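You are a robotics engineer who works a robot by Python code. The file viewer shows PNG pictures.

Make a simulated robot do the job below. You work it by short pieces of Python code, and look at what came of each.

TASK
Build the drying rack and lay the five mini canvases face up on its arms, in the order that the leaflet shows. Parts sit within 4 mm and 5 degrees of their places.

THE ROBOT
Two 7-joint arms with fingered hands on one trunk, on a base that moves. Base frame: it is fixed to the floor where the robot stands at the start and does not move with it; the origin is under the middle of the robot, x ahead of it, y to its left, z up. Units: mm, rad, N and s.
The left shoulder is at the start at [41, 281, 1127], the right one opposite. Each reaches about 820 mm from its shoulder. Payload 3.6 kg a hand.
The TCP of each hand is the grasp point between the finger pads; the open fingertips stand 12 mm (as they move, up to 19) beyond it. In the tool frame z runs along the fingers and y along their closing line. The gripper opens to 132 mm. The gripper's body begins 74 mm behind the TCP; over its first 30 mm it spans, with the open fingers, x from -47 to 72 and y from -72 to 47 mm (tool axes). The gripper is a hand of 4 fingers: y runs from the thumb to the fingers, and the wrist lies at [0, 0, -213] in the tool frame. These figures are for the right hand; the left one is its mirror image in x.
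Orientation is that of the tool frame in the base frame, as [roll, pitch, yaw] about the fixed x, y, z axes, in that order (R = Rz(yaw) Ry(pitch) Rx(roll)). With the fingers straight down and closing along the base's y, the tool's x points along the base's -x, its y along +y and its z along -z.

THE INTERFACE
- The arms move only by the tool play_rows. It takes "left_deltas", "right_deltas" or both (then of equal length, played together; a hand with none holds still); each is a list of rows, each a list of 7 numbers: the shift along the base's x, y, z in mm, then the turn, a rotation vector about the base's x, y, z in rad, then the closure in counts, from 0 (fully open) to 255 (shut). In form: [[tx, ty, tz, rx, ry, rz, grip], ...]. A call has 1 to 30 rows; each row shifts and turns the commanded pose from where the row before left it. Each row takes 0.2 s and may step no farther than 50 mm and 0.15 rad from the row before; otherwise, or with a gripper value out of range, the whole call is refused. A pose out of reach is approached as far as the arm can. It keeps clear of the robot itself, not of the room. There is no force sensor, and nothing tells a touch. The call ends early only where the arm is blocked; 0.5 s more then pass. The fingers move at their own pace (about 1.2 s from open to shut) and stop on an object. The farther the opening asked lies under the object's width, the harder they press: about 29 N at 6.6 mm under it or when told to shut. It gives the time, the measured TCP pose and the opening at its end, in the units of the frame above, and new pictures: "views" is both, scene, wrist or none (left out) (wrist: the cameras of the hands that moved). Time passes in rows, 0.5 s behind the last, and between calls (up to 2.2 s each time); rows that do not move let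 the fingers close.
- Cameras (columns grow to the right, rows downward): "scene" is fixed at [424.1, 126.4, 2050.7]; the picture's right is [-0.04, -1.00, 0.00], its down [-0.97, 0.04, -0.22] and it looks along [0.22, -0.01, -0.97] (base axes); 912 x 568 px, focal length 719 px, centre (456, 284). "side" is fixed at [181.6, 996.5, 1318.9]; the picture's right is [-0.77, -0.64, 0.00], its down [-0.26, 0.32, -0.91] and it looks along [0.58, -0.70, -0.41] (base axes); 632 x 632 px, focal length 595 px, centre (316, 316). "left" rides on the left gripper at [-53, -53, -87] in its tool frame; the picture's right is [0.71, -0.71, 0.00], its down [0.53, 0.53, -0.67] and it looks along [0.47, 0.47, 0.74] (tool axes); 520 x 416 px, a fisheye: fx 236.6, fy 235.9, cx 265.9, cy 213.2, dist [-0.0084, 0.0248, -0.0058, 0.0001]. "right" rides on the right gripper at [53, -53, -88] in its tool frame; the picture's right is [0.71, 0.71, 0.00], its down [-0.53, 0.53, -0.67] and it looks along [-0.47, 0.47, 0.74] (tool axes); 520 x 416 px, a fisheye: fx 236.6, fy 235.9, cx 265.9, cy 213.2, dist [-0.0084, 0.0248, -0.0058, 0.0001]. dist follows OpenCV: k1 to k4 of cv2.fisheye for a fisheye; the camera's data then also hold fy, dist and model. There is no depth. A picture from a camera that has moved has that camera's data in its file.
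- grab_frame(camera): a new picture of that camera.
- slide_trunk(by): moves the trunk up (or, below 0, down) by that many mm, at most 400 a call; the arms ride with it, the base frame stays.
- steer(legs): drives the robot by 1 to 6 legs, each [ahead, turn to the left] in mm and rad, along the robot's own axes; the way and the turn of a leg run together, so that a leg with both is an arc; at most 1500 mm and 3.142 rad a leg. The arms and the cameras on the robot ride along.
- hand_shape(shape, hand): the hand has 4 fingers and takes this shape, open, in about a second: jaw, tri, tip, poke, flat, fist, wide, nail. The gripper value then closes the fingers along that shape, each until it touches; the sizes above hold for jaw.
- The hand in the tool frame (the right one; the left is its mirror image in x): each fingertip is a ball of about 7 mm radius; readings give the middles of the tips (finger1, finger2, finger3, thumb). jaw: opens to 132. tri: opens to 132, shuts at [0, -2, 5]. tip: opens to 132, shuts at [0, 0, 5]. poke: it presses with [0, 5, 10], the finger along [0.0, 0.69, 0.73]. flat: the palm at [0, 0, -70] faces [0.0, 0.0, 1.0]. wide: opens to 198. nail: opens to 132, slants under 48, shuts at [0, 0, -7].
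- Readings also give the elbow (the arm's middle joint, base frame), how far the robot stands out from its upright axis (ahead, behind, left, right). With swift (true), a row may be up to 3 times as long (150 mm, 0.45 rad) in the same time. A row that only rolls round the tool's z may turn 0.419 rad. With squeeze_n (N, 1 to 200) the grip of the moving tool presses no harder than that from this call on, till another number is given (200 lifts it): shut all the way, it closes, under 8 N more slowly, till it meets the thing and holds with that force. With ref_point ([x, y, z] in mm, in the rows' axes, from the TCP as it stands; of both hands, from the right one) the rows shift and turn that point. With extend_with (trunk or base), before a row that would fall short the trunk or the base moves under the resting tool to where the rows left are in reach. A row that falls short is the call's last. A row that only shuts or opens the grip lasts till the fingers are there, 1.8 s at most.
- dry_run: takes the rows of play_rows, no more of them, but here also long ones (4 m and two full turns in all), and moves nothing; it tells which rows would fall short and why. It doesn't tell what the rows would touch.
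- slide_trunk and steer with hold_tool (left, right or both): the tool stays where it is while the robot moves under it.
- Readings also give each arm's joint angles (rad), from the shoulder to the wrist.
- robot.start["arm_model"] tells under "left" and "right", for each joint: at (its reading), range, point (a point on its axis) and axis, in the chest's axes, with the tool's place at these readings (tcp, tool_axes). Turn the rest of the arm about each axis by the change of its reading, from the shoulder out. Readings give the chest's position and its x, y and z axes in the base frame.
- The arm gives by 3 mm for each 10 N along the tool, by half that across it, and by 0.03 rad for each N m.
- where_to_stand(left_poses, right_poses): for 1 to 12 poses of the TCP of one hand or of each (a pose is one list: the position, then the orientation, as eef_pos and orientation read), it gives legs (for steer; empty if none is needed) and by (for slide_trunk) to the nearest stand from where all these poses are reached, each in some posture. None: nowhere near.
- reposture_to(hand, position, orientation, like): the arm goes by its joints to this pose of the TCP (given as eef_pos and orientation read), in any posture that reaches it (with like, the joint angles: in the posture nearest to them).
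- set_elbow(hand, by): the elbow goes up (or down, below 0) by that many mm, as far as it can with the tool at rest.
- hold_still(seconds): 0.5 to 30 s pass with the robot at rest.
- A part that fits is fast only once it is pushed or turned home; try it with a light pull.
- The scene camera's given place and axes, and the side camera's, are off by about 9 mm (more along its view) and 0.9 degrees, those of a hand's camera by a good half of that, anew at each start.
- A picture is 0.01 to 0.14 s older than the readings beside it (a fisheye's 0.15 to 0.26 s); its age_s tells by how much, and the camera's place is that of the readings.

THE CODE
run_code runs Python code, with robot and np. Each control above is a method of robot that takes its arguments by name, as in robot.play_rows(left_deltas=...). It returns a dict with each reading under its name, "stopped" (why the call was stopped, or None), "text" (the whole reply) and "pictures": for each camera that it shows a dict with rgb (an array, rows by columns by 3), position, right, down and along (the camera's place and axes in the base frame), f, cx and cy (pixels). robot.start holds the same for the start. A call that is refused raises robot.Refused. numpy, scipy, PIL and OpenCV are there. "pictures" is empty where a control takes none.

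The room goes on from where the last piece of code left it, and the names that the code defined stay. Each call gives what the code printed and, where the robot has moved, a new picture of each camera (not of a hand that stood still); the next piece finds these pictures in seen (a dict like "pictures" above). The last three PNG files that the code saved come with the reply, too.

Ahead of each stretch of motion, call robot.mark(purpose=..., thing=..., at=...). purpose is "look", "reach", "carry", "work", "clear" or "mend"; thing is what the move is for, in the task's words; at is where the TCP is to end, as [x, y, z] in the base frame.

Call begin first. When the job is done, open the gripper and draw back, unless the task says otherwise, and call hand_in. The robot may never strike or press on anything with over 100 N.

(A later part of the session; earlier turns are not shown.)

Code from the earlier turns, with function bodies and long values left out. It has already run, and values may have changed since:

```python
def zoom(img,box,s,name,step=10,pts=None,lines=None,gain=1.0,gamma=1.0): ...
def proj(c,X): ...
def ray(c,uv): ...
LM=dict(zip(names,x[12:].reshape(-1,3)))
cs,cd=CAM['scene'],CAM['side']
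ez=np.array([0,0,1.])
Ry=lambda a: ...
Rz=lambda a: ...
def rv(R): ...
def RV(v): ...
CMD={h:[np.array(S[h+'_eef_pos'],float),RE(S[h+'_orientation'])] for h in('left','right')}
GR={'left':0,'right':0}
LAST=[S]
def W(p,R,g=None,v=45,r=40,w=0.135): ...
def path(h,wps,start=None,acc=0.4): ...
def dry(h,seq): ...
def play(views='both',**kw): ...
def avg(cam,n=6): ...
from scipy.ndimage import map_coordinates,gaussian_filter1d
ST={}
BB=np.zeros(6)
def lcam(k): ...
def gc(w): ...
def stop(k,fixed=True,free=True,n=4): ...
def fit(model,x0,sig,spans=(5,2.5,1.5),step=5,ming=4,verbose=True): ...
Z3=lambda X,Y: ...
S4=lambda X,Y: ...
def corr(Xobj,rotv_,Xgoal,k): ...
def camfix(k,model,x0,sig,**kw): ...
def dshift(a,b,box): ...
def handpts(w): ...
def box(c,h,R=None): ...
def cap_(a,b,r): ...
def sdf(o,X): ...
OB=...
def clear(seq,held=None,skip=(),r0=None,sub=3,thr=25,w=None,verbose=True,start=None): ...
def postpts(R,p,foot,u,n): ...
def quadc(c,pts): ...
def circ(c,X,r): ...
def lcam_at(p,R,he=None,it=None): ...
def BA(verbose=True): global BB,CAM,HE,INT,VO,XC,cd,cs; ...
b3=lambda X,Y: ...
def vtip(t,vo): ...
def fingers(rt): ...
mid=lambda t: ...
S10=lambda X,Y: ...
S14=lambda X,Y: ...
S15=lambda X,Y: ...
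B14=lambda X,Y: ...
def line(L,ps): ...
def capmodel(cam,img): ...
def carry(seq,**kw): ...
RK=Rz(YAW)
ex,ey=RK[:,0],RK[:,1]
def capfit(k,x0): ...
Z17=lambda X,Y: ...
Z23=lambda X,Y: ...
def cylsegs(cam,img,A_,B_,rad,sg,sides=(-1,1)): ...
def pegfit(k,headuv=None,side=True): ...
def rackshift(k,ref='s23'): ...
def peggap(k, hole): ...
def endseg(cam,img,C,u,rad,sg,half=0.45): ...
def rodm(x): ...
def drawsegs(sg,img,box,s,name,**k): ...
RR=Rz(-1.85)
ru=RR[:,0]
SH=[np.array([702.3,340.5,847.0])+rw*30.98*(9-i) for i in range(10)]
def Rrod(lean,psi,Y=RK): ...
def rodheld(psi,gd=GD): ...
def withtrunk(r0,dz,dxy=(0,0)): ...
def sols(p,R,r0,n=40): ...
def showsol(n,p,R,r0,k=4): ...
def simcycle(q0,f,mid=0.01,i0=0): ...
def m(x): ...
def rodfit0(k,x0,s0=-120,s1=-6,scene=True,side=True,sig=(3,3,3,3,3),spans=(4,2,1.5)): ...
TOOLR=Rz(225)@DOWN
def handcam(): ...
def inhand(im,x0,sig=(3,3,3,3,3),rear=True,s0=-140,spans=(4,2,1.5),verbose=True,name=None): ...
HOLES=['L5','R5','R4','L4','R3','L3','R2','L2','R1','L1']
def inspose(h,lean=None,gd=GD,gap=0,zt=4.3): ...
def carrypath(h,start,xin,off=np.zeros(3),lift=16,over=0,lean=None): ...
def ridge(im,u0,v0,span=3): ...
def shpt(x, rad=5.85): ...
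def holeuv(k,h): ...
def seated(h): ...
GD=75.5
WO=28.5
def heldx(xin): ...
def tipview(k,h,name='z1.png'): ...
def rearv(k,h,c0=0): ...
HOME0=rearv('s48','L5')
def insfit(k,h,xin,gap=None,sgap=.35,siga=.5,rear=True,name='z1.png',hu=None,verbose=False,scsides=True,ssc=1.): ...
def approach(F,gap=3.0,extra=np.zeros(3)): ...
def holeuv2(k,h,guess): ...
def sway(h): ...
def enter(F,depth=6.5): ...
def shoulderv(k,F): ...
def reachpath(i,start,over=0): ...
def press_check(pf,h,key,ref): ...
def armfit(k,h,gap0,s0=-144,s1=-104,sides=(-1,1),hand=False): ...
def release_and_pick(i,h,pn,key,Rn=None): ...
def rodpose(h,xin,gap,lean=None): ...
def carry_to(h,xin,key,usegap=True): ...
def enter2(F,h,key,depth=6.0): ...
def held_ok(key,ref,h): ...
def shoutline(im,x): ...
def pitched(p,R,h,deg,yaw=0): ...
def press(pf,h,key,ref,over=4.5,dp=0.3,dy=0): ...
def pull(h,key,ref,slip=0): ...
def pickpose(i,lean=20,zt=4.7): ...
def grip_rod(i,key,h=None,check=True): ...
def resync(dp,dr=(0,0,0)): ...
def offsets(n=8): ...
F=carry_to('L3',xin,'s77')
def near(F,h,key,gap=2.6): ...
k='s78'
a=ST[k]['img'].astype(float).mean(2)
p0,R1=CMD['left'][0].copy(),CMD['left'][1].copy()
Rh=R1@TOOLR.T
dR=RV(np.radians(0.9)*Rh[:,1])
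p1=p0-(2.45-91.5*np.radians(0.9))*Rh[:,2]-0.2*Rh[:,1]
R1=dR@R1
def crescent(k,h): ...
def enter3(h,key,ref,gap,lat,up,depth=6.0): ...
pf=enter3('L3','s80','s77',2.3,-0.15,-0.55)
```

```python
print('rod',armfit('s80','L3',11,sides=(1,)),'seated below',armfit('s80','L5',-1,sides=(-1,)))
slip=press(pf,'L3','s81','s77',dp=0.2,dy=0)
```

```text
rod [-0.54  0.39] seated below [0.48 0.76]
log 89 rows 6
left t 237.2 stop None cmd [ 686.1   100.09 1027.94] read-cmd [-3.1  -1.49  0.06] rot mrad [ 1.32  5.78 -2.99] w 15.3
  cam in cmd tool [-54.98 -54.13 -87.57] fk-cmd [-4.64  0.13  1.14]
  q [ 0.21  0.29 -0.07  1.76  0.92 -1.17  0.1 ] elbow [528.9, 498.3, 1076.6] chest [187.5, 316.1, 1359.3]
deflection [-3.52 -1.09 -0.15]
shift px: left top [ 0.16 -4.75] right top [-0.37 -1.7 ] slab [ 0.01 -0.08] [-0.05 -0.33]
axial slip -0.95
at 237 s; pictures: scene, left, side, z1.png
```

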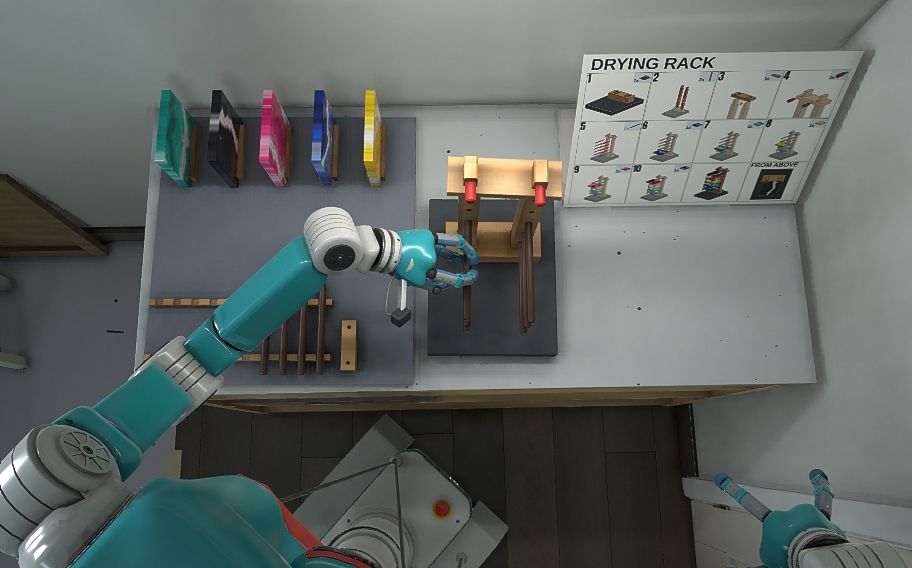

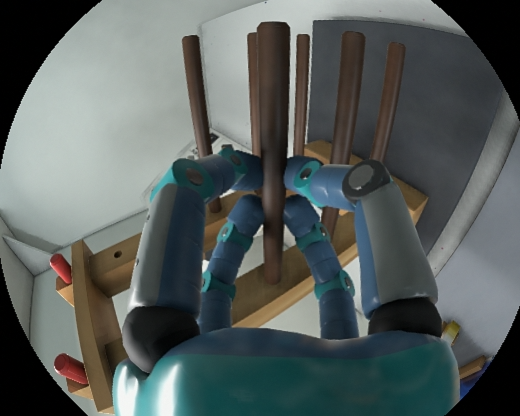

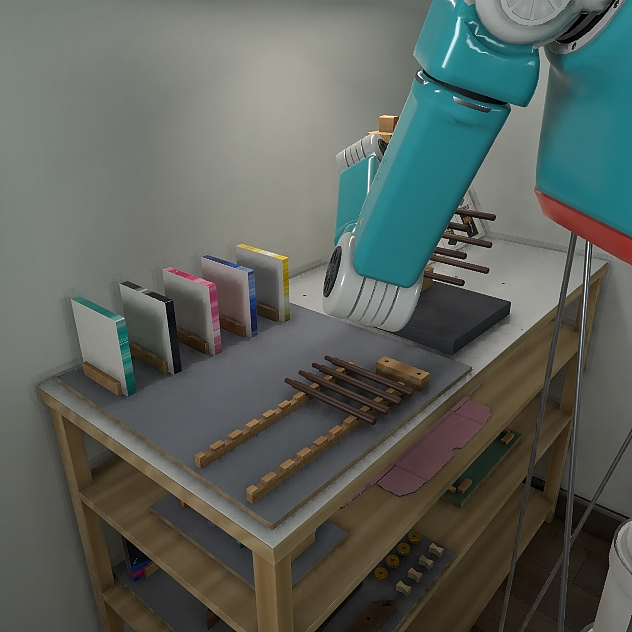

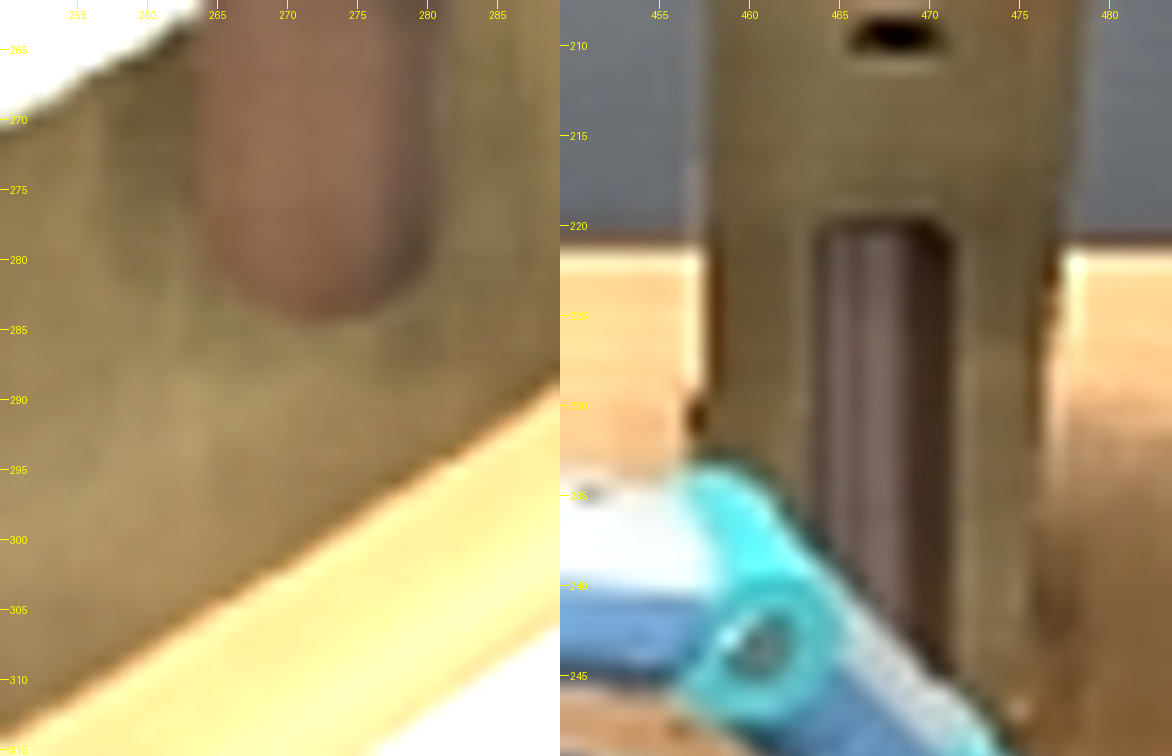

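```python
pn,Rn=pull('L3','s82','s77',slip=-0.5)
assert held_ok('s82','s77','L3')
xin=release_and_pick(6,'L3',pn,'s83',Rn)
zoom(ST['s83']['sc'],(440,195,550,345),6,'z2.png',gain=1.3);offsets(4)
```

```text
log 90 rows 4
left t 239.3 stop None cmd [ 675.93  100.48 1026.39] read-cmd [ 1.07 -0.68  0.81] rot mrad [ 0.83  7.13 -0.04] w 15.2
  cam in cmd tool [-53.01 -51.9  -86.92] fk-cmd [-0.13  1.02  1.74]
  q [ 0.19  0.28 -0.09  1.79  0.89 -1.16  0.11] elbow [519.1, 503.6, 1073.9] chest [189.5, 315.9, 1359.7]
deflection [ 0.62 -0.12  0.6 ]
shift px: left top [-0.48  3.8 ] right top [-0.33  2.51] slab [-0.03 -0.  ] [0.01 1.86]
post top forward px [-0.48  3.8 ] pull deflection 0.6
rows 14 {('hand', 'rod7'): (4.4, 13)} 
 margins [0.66 0.71 2.46 0.37 1.91 0.67 2.71] ikerr 0.0 qend [-0.45  0.71 -0.11  1.92  0.86 -1.07  0.04] elbow [ 456.  723. 1140.]
log 91 rows 2
left t 240.8 stop None cmd [ 680.01  100.32 1026.93] read-cmd [0.19 0.88 0.27] rot mrad [ 0.56  0.16 -2.05] w 28.9
  q [ 0.2   0.29 -0.08  1.78  0.9  -1.16  0.1 ] elbow [525.1, 502.3, 1072.1] chest [189.1, 316.0, 1359.7]
log 92 rows 16
left t 244.1 stop None cmd [629.43 437.97 851.21] read-cmd [-0.63  1.03 -0.51] rot mrad [-3.17 -1.82  4.87] w 28.7
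  cam in cmd tool [-53.89 -52.16 -86.17] fk-cmd [-1.2   0.73  1.7 ]
  q [-0.47  0.54  0.02  1.92  0.8  -1.2  -0.09] elbow [420.2, 697.3, 1115.8] chest [189.6, 316.1, 1360.8]
before closing [76.01 -0.2   4.63 -0.3   0.05]
log 93 rows 3
left t 245.6 stop None cmd [629.44 438.18 851.79] read-cmd [-0.94 -0.68 -0.29] rot mrad [-1.72 -0.54  6.38] w 18.4
  cam in cmd tool [-53.72 -53.09 -86.9 ] fk-cmd [-1.04  1.05  1.45]
  q [-0.47  0.55  0.02  1.92  0.8  -1.2  -0.09] elbow [420.2, 697.3, 1115.8] chest [189.6, 316.1, 1360.8]
in hand [75.84  0.02  1.75 -0.55  0.95]
shift px: left top [-0.09  0.95] right top [0.01 1.09] slab [-0.37 -0.06] [-0.01  0.62]
[ 0.6 -0.1  0.6] [ 0.8  7.1 -0. ]
[-0.3  1.4  0.1] [ 0.6  0.2 -2. ]
[-1.1  1.6 -0.7] [-3.2 -1.8  4.9]
[-1.4 -0.1 -0.5] [-1.7 -0.5  6.4]
at 246 s; pictures: scene, left, side, z1.png, z2.png
```

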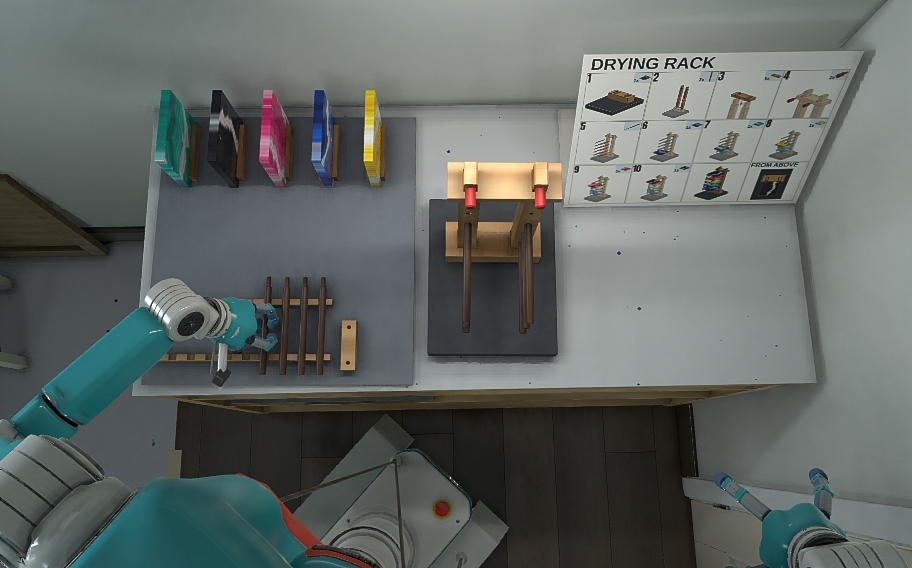

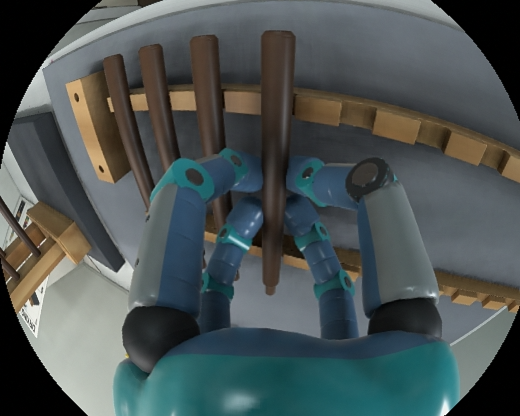

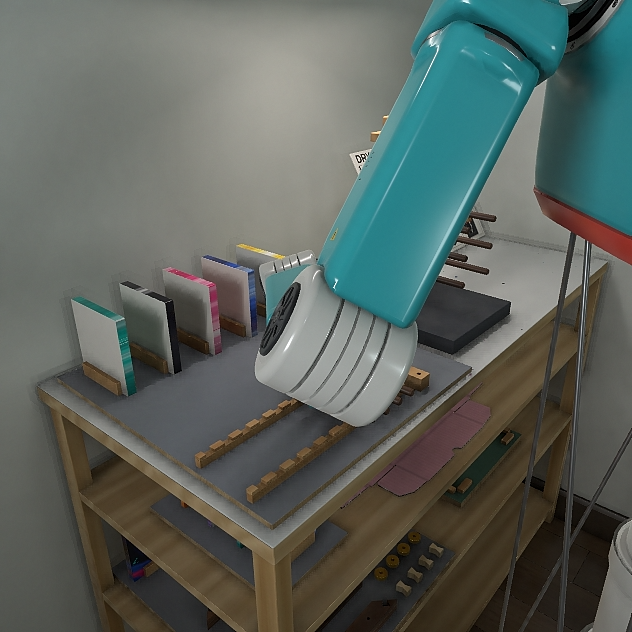

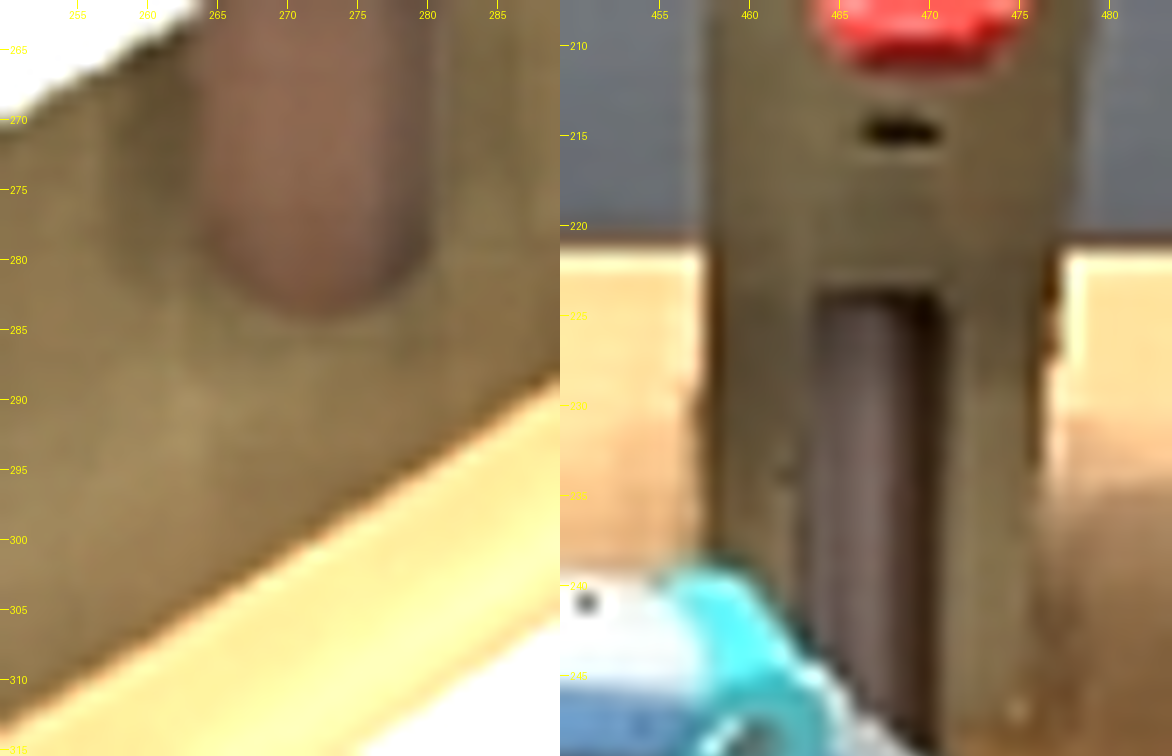

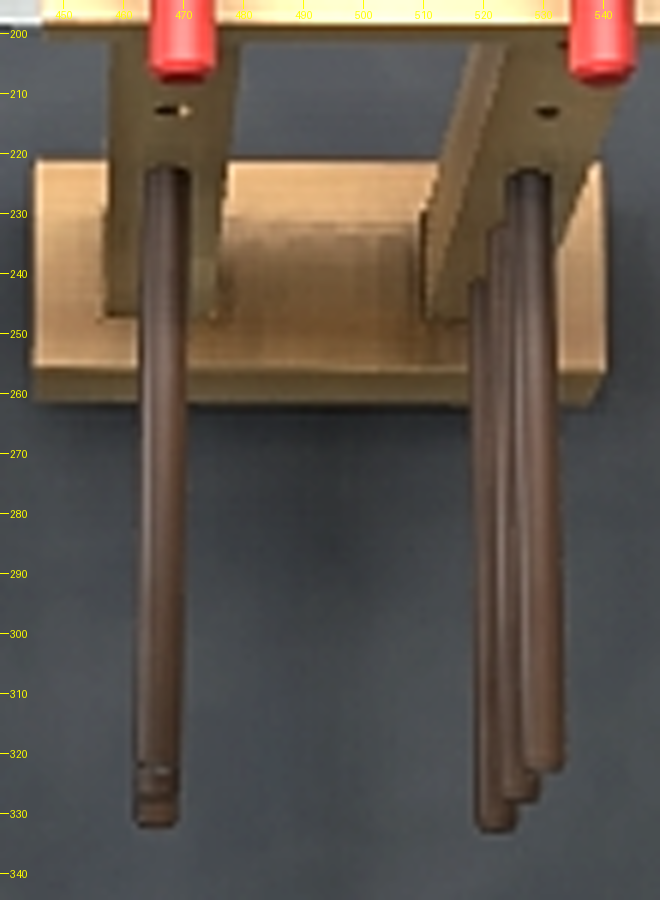

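```python
r=robot.hold_still(seconds=1.0);LAST[0]=r
c,im=stop('s84',fixed=False,n=8);print(r['clock'],ST['s84']['tips'].tolist(),r['left_gripper_width'])
x1=inhand(ST['s83']['img'],xin,sig=(2,2,3,1,2),verbose=False);print(x1)
xin=inhand(im,xin,sig=(2,2,3,1,2),name='z1.png');print(dshift(ST['s83']['img'],im,(256,280,284,302)))
```

```text
246.6 [[-13.4, 0.0, 3.9], [0.1, 14.9, 4.3], [11.9, 0.4, 4.5], [-0.4, -13.0, 4.3]] 18.2
[75.84  0.01  1.69 -0.55  1.  ]
seg res -0.0/0.2 -0.0/0.3 0.0/0.4 -0.1/0.1 0.2/0.3 -0.2/0.5 -0.0/0.0 0.0/0.1
pt res []
x [75.96 -0.02  1.66 -0.58  1.16] 
sd [0.04 0.03 0.21 0.03 0.14]
[-0.03 -0.81]
at 247 s; pictures: scene, side, z1.png
```

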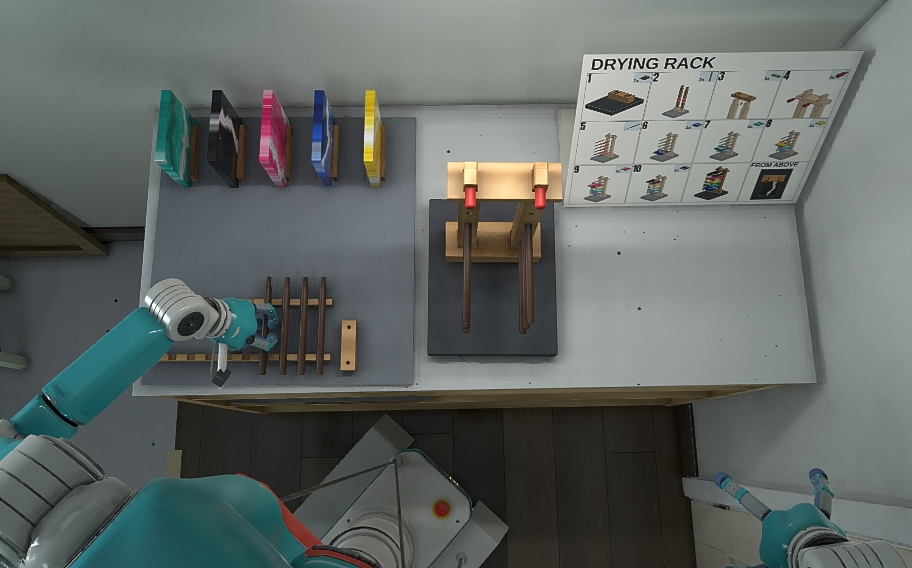

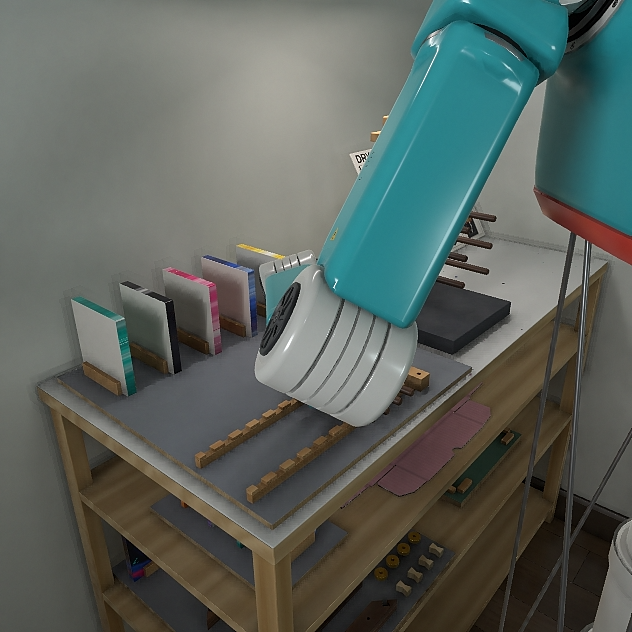

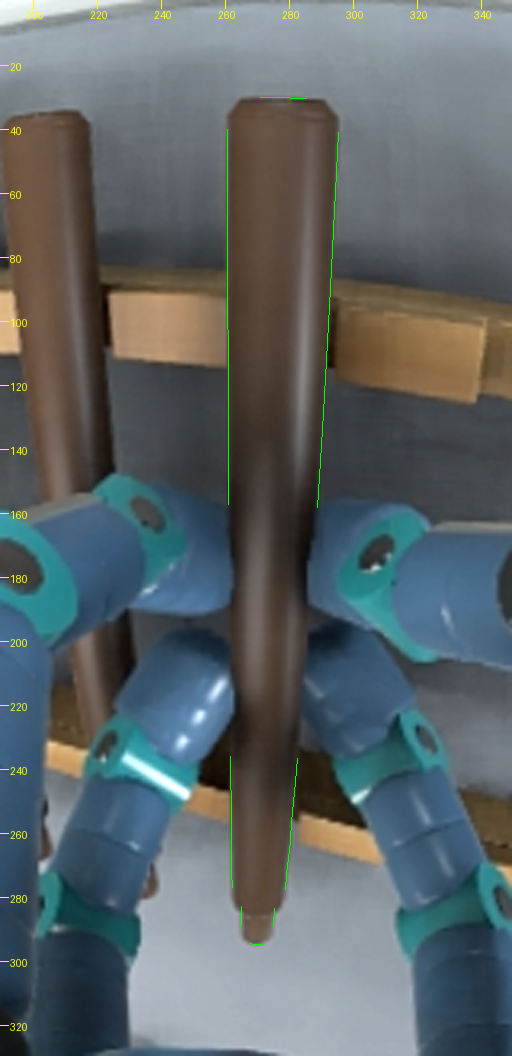

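```python
p,R=CMD['left'][0].copy(),CMD['left'][1].copy();p1=p-1.0*R[:,2]
robot.mark(purpose='mend',thing='arm (dark rod)',at=list(map(float,p1)))
r=play(left=[(p,R,gc(WO)),(p1,R,gc(WO)),(p1,R,gc(WO)),(p1,R,gc(WO))])
OB['rod6']=None;OB.pop('rod6');OB['rod6']=cap_(SH[6]-144*ru,SH[6]+12*ru,6)
def grip_rod(i,key,h=None,check=True):
    im=avg('left',3)['rgb'];x=inhand(im,[GD,0,5.6,0,0],sig=(2,2,2,1,.3),verbose=False);print('before closing',x)
    if check: assert abs(x[1])<1.6 and 3.6<x[2]<7.4,'rod not between the tips as planned'
    p,R=CMD['left'][0].copy(),CMD['left'][1].copy();e=x[2]-5.85;seq=[]
    if abs(e)>0.45: p=p+e*R[:,2];seq=[(p,R,GR['left'])]*2
    r=play(left=seq+[(p,R,255)]*2,squeeze_n=8);c,im=stop(key,n=6);OB.pop('rod%d'%i)
    x=inhand(im,[x[0],0,5,-.5,0],sig=(2,2,3,1,1),verbose=False);print('in hand',x)
    rackshift(key,'s44');return x
def pickpose(i,lean=20,zt=5.5):
    R=Rrod(lean,225,RR);return SH[i]-GD*ru-zt*R[:,2]-BB[:3],R
xin=grip_rod(6,'s85')
```

```text
log 94 rows 4
left t 248.2 stop None cmd [629.45 438.52 852.73] read-cmd [-0.35 -1.62  0.07] rot mrad [-3.17 -1.83  6.87] w 29.6
  cam in cmd tool [-54.28 -52.08 -87.51] fk-cmd [-0.93  0.21  1.84]
  q [-0.47  0.55  0.03  1.93  0.8  -1.2  -0.09] elbow [424.8, 701.6, 1114.7] chest [189.6, 316.1, 1360.8]
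before closing [75.7   0.51  5.08 -0.63  0.08]
log 95 rows 4
left t 249.7 stop None cmd [629.46 438.78 853.45] read-cmd [-0.86 -1.08  0.55] rot mrad [-1.72 -0.54  6.38] w 18.3
  cam in cmd tool [-52.98 -52.73 -86.5 ] fk-cmd [-0.43 -0.07  2.06]
  q [-0.47  0.55  0.03  1.93  0.81 -1.21 -0.09] elbow [420.1, 702.7, 1118.7] chest [189.7, 316.0, 1360.8]
in hand [77.41 -0.15  7.54 -0.24  0.3 ]
shift px: left top [-0.11  0.95] right top [0.   1.08] slab [-0.36 -0.07] [-0.02  0.62]
at 250 s; pictures: scene, side
```

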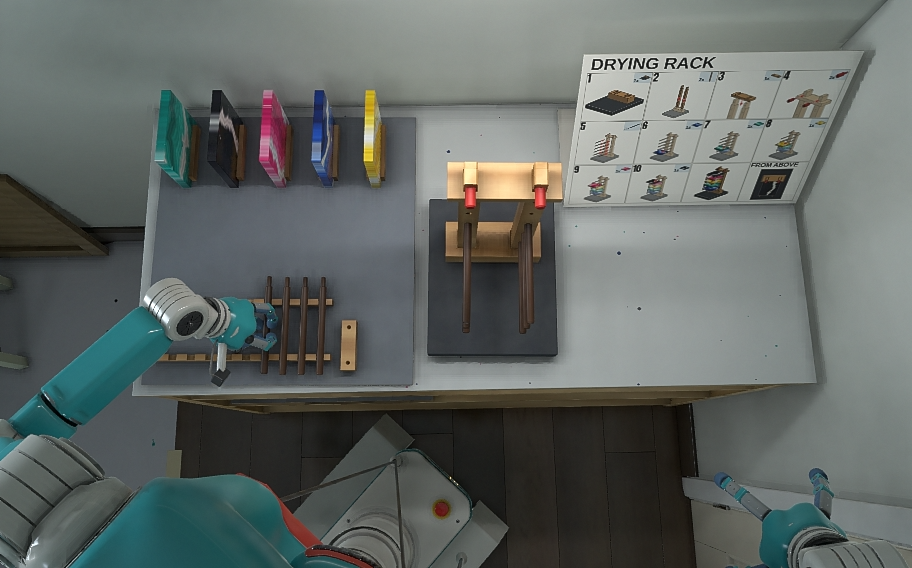

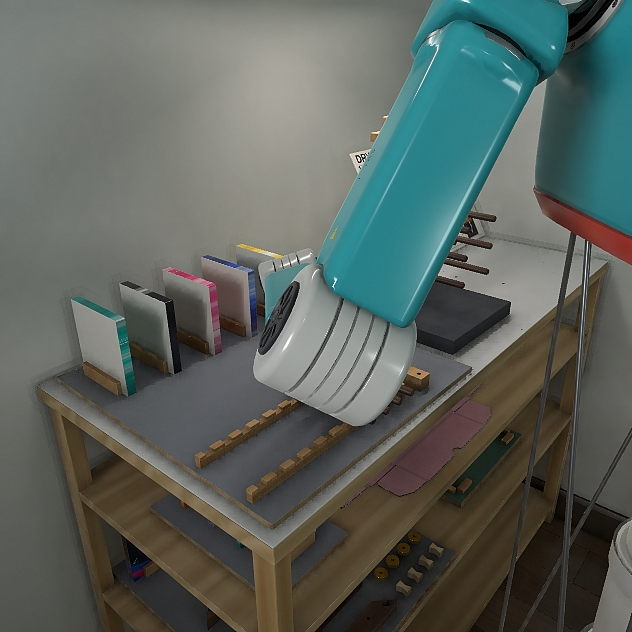

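```python
p,R=CMD['left'][0].copy(),CMD['left'][1].copy()
robot.mark(purpose='carry',thing='arm (dark rod)',at=list(map(float,rodpose('R2',xin,0)[0])))
r=carry([(p+[0,0,3],R,255)]+[(p+[0,0,6],R,255)]*4);c,im=stop('s86',fixed=False,n=8)
x2=inhand(im,xin,sig=(2,2,3,1,1),name='z1.png',verbose=False);print(xin,x2)
```

```text
log 96 rows 5
left t 251.0 stop None cmd [629.46 438.78 859.45] read-cmd [-0.46  0.02 -0.75] rot mrad [-1.72 -0.54  6.38] w 18.9
  cam in cmd tool [-54.32 -52.49 -87.16] fk-cmd [-0.34  0.92  2.11]
  q [-0.47  0.55  0.04  1.95  0.81 -1.22 -0.08] elbow [420.1, 705.0, 1120.1] chest [189.6, 316.1, 1360.8]
[77.41 -0.15  7.54 -0.24  0.3 ] [77.01 -0.17  6.96 -0.44 -0.01]
at 251 s; pictures: scene, left, side, z1.png
```

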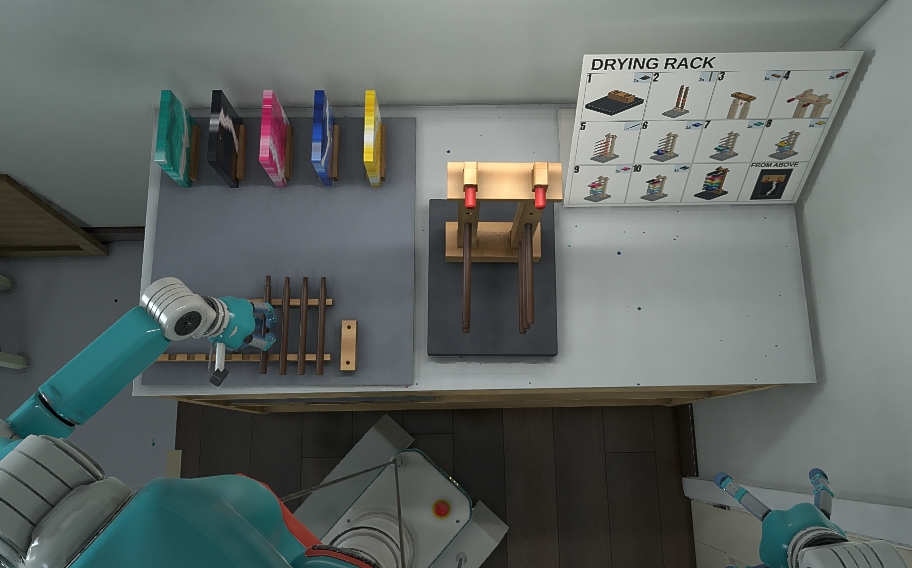

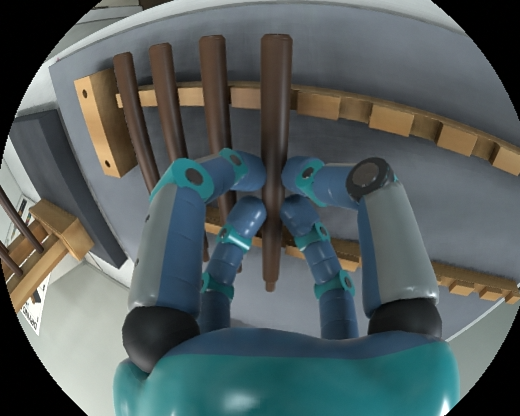

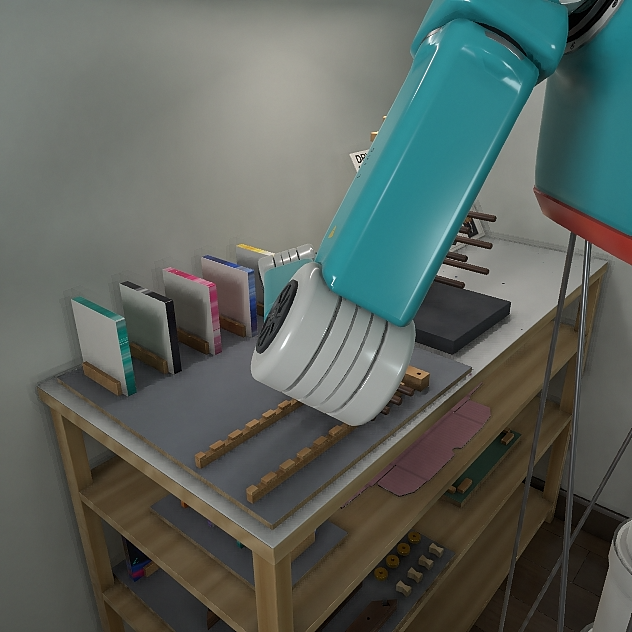

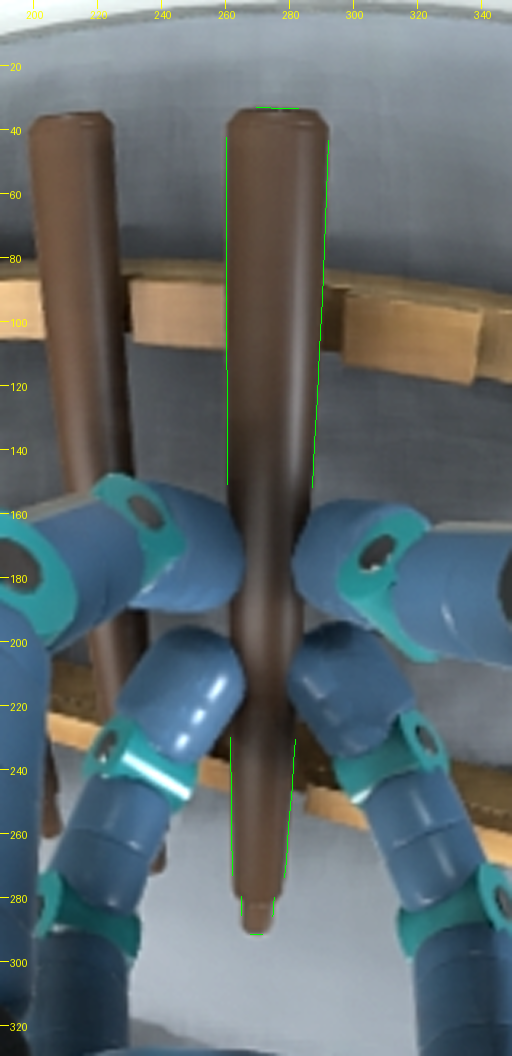

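```python
LM0={h:LM[h].copy() for h in HOLES}
def leanupdate(key):
    for side,b in(('L',(442,152,485,172)),('R',(525,152,566,172))):
        d=dshift(ST['s44']['sc'],ST[key]['sc'],b)
        for h in HOLES:
            if h[0]==side: LM[h]=LM0[h]-ex*d[1]*1.25*(LM0[h][2]-862)/331
        print(side,d,end=' ')
    print()
GAP=25.5
def carrypath(h,start,xin,lift=16):
    pp,Ri=rodpose(h,xin,GAP);pg,Rg=start[:2]
    yb=(150 if h[0]=='R' else 185);Rm=RV(0.15*rv(Ri@Rg.T))@Rg
    wps=[W(pg+[0,0,lift],Rg,v=16,r=6),W([pg[0]+4,pg[1]-10,pg[2]+lift+38],Rm,r=40),W([pp[0]-14,yb,pp[2]+2],Ri,r=80),W(pp-11*ex+[0,6,0],Ri,v=42,r=12),W(pp,Ri,v=16)]
    s=path('left',wps,start=start);return s+s[-1:]*2
def measure(key,h,xin,gap=None):
    im=ST[key]['img'];hc=handcam();c=lcam(key)
    hu=holeuv2(key,h,proj(c,LM[h]));hu=holeuv2(key,h,hu)
    def mm(x):
        u=Rz(x[3])@Ry(x[4])@np.array([1.,0,0]);G=np.array([0,x[1],-x[2]]);T=lambda s:G+u*s;a=x[0]
        return cylsegs(hc,im,T(a-146),T(-22),x[5],.15)+cylsegs(hc,im,T(30),T(a-4),x[5],.25)+endseg(hc,im,T(a-149.6),-u,5,.2)+endseg(hc,im,T(a+18),u,3.2,.12,half=.3),[]
    # tip edge: light-to-dark step in the middle column
    a=im.astype(float).mean(2);t0=proj(hc,np.array([0,xin[1],-xin[2]])+Rz(xin[3])@Ry(xin[4])@np.array([xin[0]+18,0,3.2]))
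    vs=np.arange(t0[1]-3.5,t0[1]+3.5,.1);pr=np.mean([map_coordinates(a,[vs,np.full_like(vs,t0[0]+du)],order=1) for du in(-1,0,1)],0)
    d=-np.gradient(gaussian_filter1d(pr,3));i=np.argmax(d);w=np.clip(d-.5*d[i],0,None);vt=(vs*w).sum()/w.sum()
    x0=np.r_[xin,5.9];x0[4]-=np.degrees((vt-t0[1])*0.92/(xin[0]+18))
    x=fit(mm,x0,[.6,.4,.4,.5,.6,.1],spans=(1.5,1.0),step=2,ming=2,verbose=False)
    u=Rz(x[3])@Ry(x[4])@np.array([1.,0,0]);tip=np.array([0,x[1],-x[2]])+u*(x[0]+18)
    p=(ST[key]['pc']+BB[:3]+ST[key]['pr'])/2;R=RV(0.4*rv(ST[key]['Rr']@ST[key]['Rc'].T))@ST[key]['Rc'];Rh=R@TOOLR.T
    gk=(LM[h]-p-Rh@tip)@ex;g=gk if gap is None else gap
    o,dv=ray(hc,hu) if isinstance(ray(hc,hu),tuple) else (hc['p'],ray(hc,hu));n=Rh.T@ex
    Hh=o+dv*(((tip+n*g)-o)@n)/(dv@n);e=tip+n*g-Hh;uw=Rh@u
    print('hole',hu,'tip edge %.2f (pick %.2f)'%(vt,t0[1]),'in hand',x[:5],'\n gap by arm %.2f'%gk,'by rear end %.2f'%(rearv(key,h,GAP)-HOME0-18),'used %.2f'%g,' lat %.2f up %.2f'%(e[1],e[2]),'-> y %.2f'%((Rh@e)@ey),'rod yaw,pitch',np.degrees([uw@ey,-uw@ez]))
    uv=proj(cs,LM[h]);print(' scene hole at',uv,'spigot expected u %.2f'%proj(cs,LM[h]-(g+8)*ex+Rh@e)[0],'tip top v %.2f'%proj(cs,LM[h]-g*ex+Rh@e+[0,0,3.2])[1],'shoulder v %.2f'%proj(cs,LM[h]-(g+18)*ex+Rh@e)[1])
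    return dict(x=x[:5],gap=g,lat=e[1],up=e[2],u=uw,k=key)
def carry_to(h,xin,key,lift=16):
    s=carrypath(h,(*CMD['left'],255),xin,lift)
    f=clear(s,held=heldx(xin),w=18,skip=('railF','railN','table'))
    t=dry('left',s);assert t.startswith('every'),t
    robot.mark(purpose='carry',thing='arm (dark rod)',at=list(map(float,rodpose(h,xin,0)[0])))
    r=carry(s);c,im=stop(key,n=12);tipview(key,h)
    return measure(key,h,xin)
print('check on s79');measure('s79','L3',F['x'][:5],gap=2.3)
leanupdate('s85');xin=x2;resync([-0.8,0,-0.2],[-1,0,3])
F=carry_to('R2',xin,'s87',lift=10)
```

```text
check on s79
hole [273.02 292.96] tip edge 294.46 (pick 292.23) in hand [73.55 -0.29  4.21  1.01 -1.14] 
 gap by arm 2.12 by rear end 1.94 used 2.30  lat -0.19 up -0.58 -> y -0.58 rod yaw,pitch [0.07 0.18]
 scene hole at [467.55 222.77] spigot expected u 467.93 tip top v 223.64 shoulder v 235.85
L [-0.11  0.95] R [0.   1.08] 
rows 17 {('hand', 'rod7'): (12.4, 0), ('held', 'rod7'): (22.0, 0), ('held', 'postL'): (24.1, 11), ('held', 'postR'): (8.6, 14), ('arm', 'cap'): (50.4, 14), ('arm', 'pegL'): (54.6, 16)} 
 margins [0.66 0.68 2.24 0.32 1.9  0.73 2.51] ikerr 0.0 qend [ 0.44  0.31 -0.33  1.74  0.77 -1.09  0.49] elbow [ 570.  446. 1103.]
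log 97 rows 17
left t 254.6 stop None cmd [ 646.34   12.98 1079.79] read-cmd [ 1.66 -1.68 -0.39] rot mrad [1.11 5.33 1.97] w 17.5
  cam in cmd tool [-51.99 -50.28 -86.36] fk-cmd [1.22 0.57 1.3 ]
  q [ 0.4   0.16 -0.18  1.74  0.7  -1.21  0.35] elbow [535.1, 423.3, 1091.2] chest [189.9, 315.8, 1360.8]
hole [269.33 292.05] tip edge 290.36 (pick 291.55) in hand [77.06 -0.23  6.99 -0.49  0.66] 
 gap by arm 6.84 by rear end 5.68 used 6.84  lat 0.03 up -0.98 -> y -0.79 rod yaw,pitch [-0.53  0.97]
 scene hole at [531.26 213.14] spigot expected u 531.95 tip top v 217.15 shoulder v 229.94
at 255 s; pictures: scene, left, side, z1.png
```

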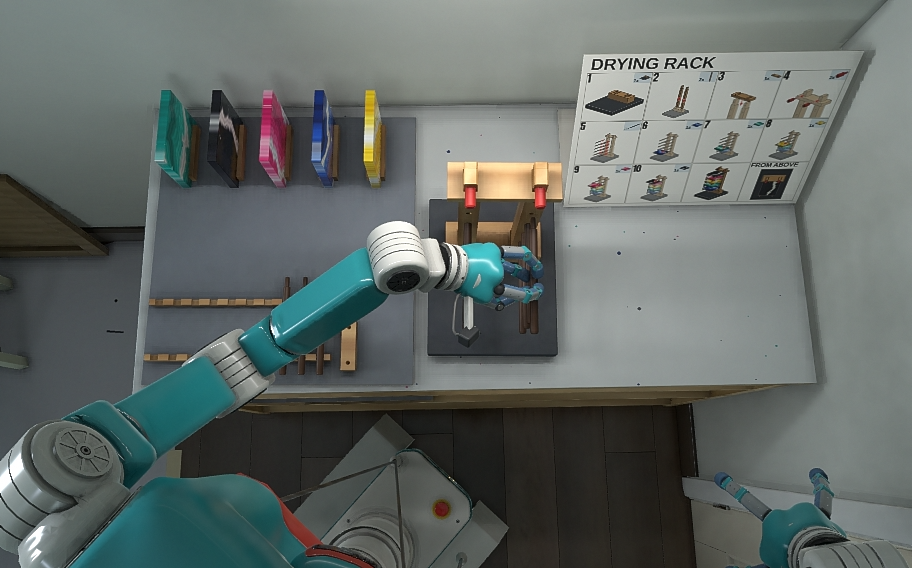

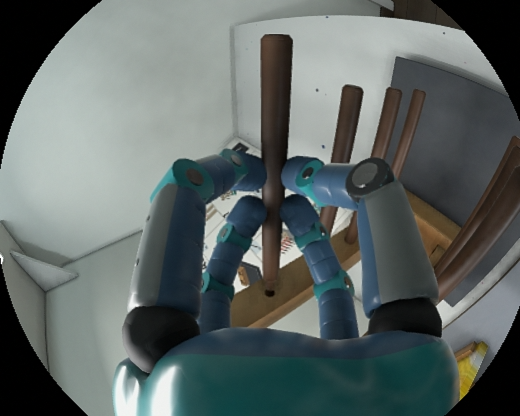

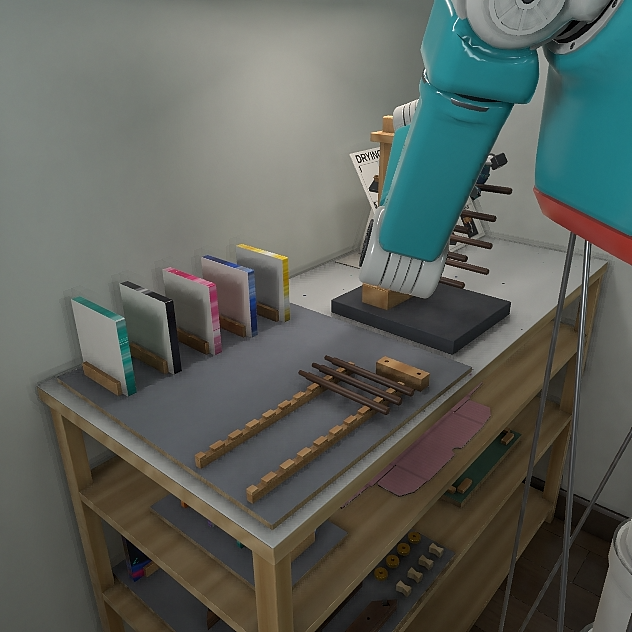

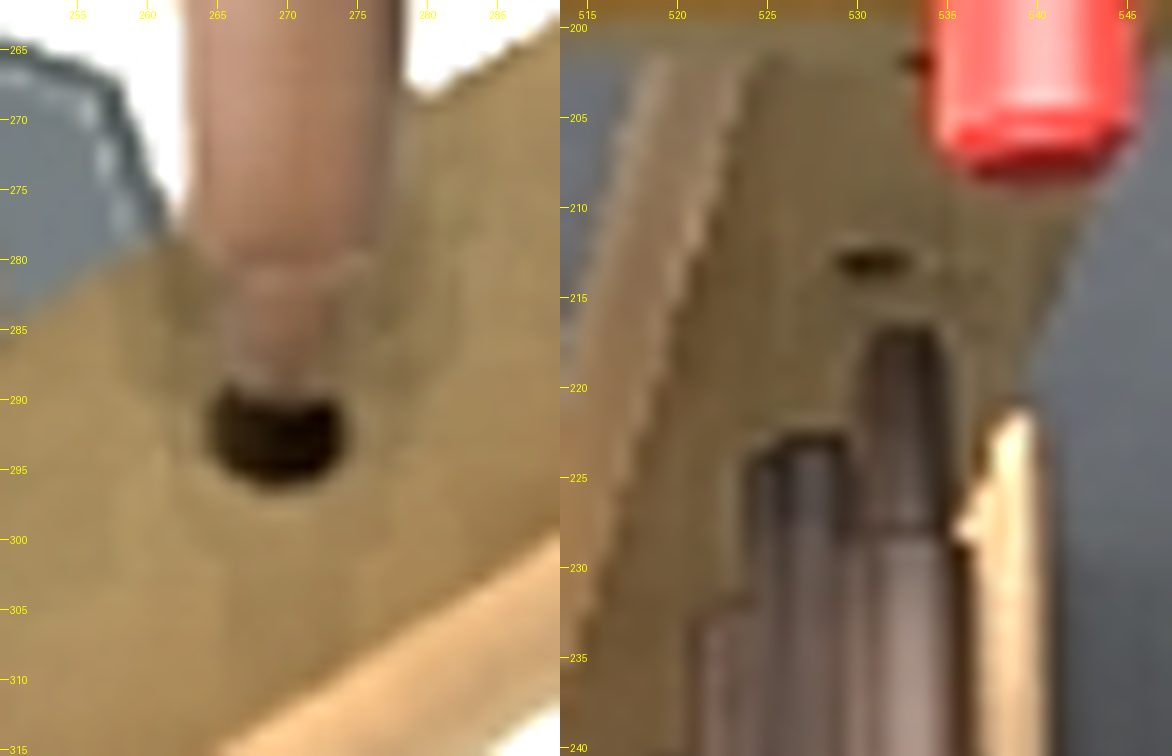

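```python
F=measure('s87','R2',xin,gap=5.8)
tipview('s87','R2')
print(F)
```

```text
hole [269.33 292.05] tip edge 290.36 (pick 291.55) in hand [77.06 -0.23  6.99 -0.49  0.66] 
 gap by arm 6.84 by rear end 5.68 used 5.80  lat 0.06 up -1.56 -> y -1.24 rod yaw,pitch [-0.53  0.97]
 scene hole at [531.26 213.14] spigot expected u 532.23 tip top v 216.53 shoulder v 229.31
{'x': array([77.06, -0.23,  6.99, -0.49,  0.66]), 'gap': 5.8, 'lat': np.float64(0.0618323712466704), 'up': np.float64(-1.5628281112062048), 'u': array([ 1.  , -0.05, -0.02]), 'k': 's87'}
at 255 s; pictures: z1.png
```

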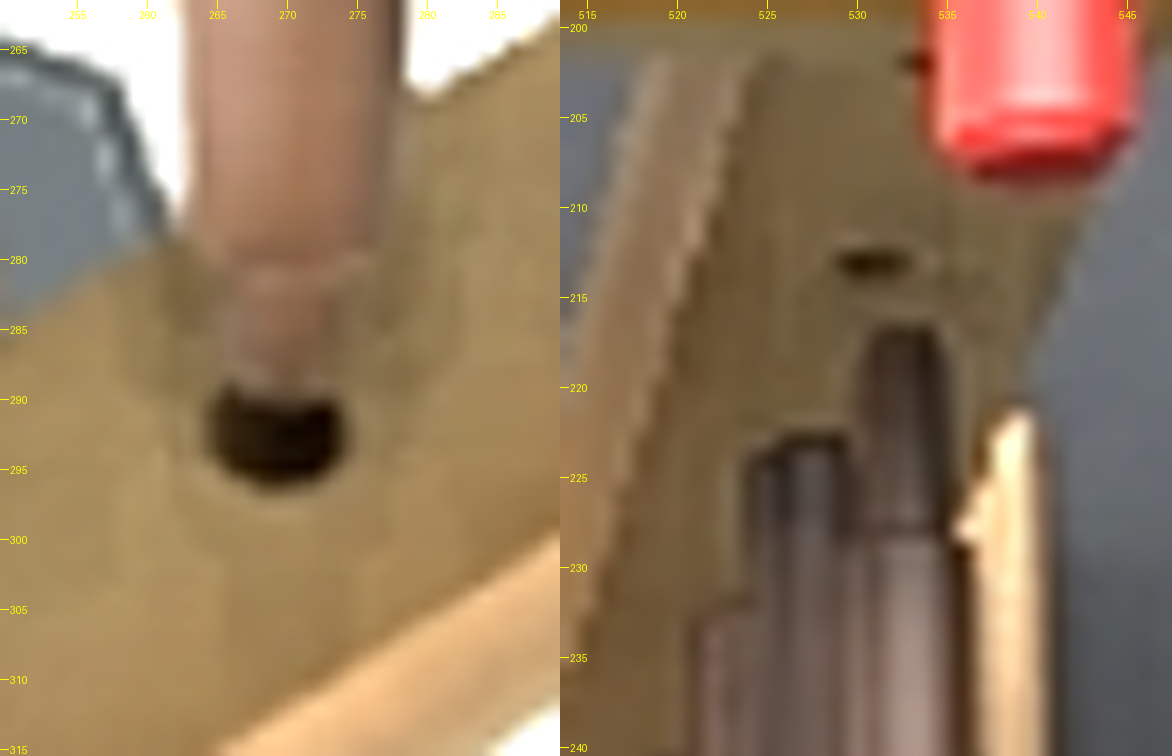

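```python
pf=enter3('R2','s88','s87',F['gap'],F['lat'],F['up'])
```

```text
log 98 rows 6
left t 256.3 stop None cmd [ 660.35   13.69 1080.73] read-cmd [ 1.75  0.41 -0.83] rot mrad [1.11 5.33 1.97] w 17.9
  cam in cmd tool [-51.95 -51.94 -86.92] fk-cmd [0.34 0.87 1.65]
  q [ 0.42  0.18 -0.16  1.71  0.73 -1.21  0.33] elbow [542.7, 420.8, 1094.7] chest [189.8, 315.7, 1360.8]
deflection [ 1.25  0.99 -1.04] commanded depth 8.16532490709225
shift px: left top [-0.19 -1.04] right top [-0.28 -3.71] slab [-0.09 -0.05] [-0.15 -0.73]
at 256 s; pictures: scene, left, side, z1.png
```

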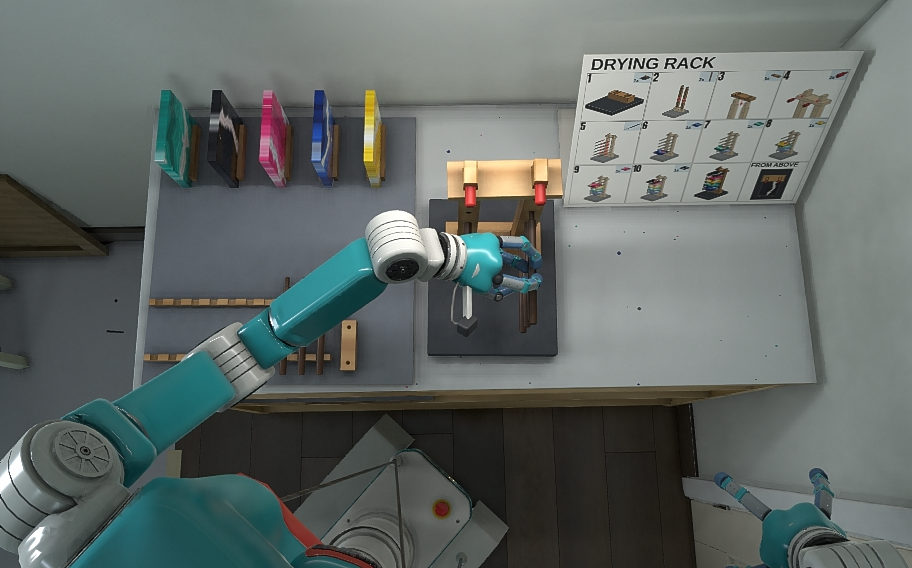

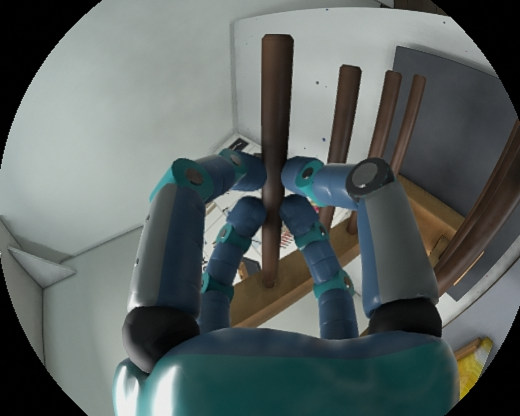

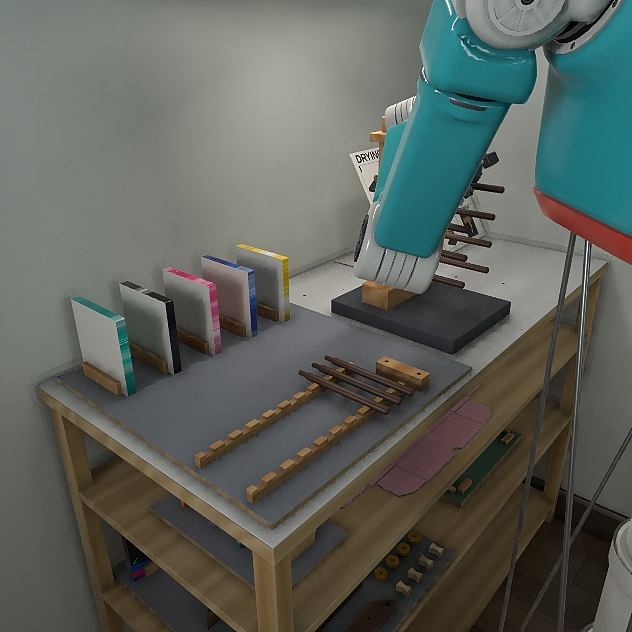

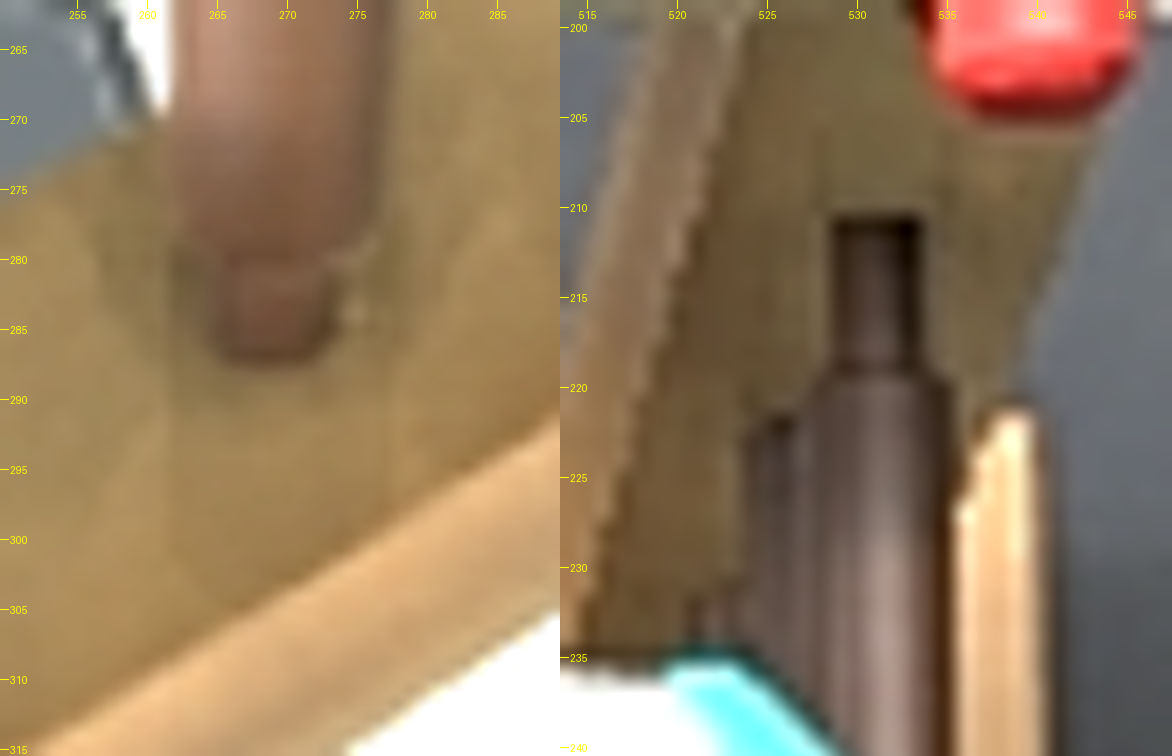

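```python
slip=press(pf,'R2','s89','s87',dp=0.0,dy=0)
```

```text
log 99 rows 6
left t 258.0 stop None cmd [ 677.77   13.03 1080.73] read-cmd [-4.77 -1.43 -0.03] rot mrad [ 1.84  9.11 -7.82] w 17.4
  cam in cmd tool [-55.4  -53.89 -87.22] fk-cmd [-4.68  0.58  2.18]
  q [ 0.45  0.2  -0.14  1.66  0.77 -1.2   0.3 ] elbow [548.7, 417.2, 1097.3] chest [187.7, 315.5, 1361.2]
deflection [-5.19 -1.1  -0.24]
shift px: left top [-0.1  -2.84] right top [-0.34 -5.98] slab [-0.11 -0.14] [-0.15 -1.25]
axial slip -1.57
at 258 s; pictures: scene, left, side, z1.png
```

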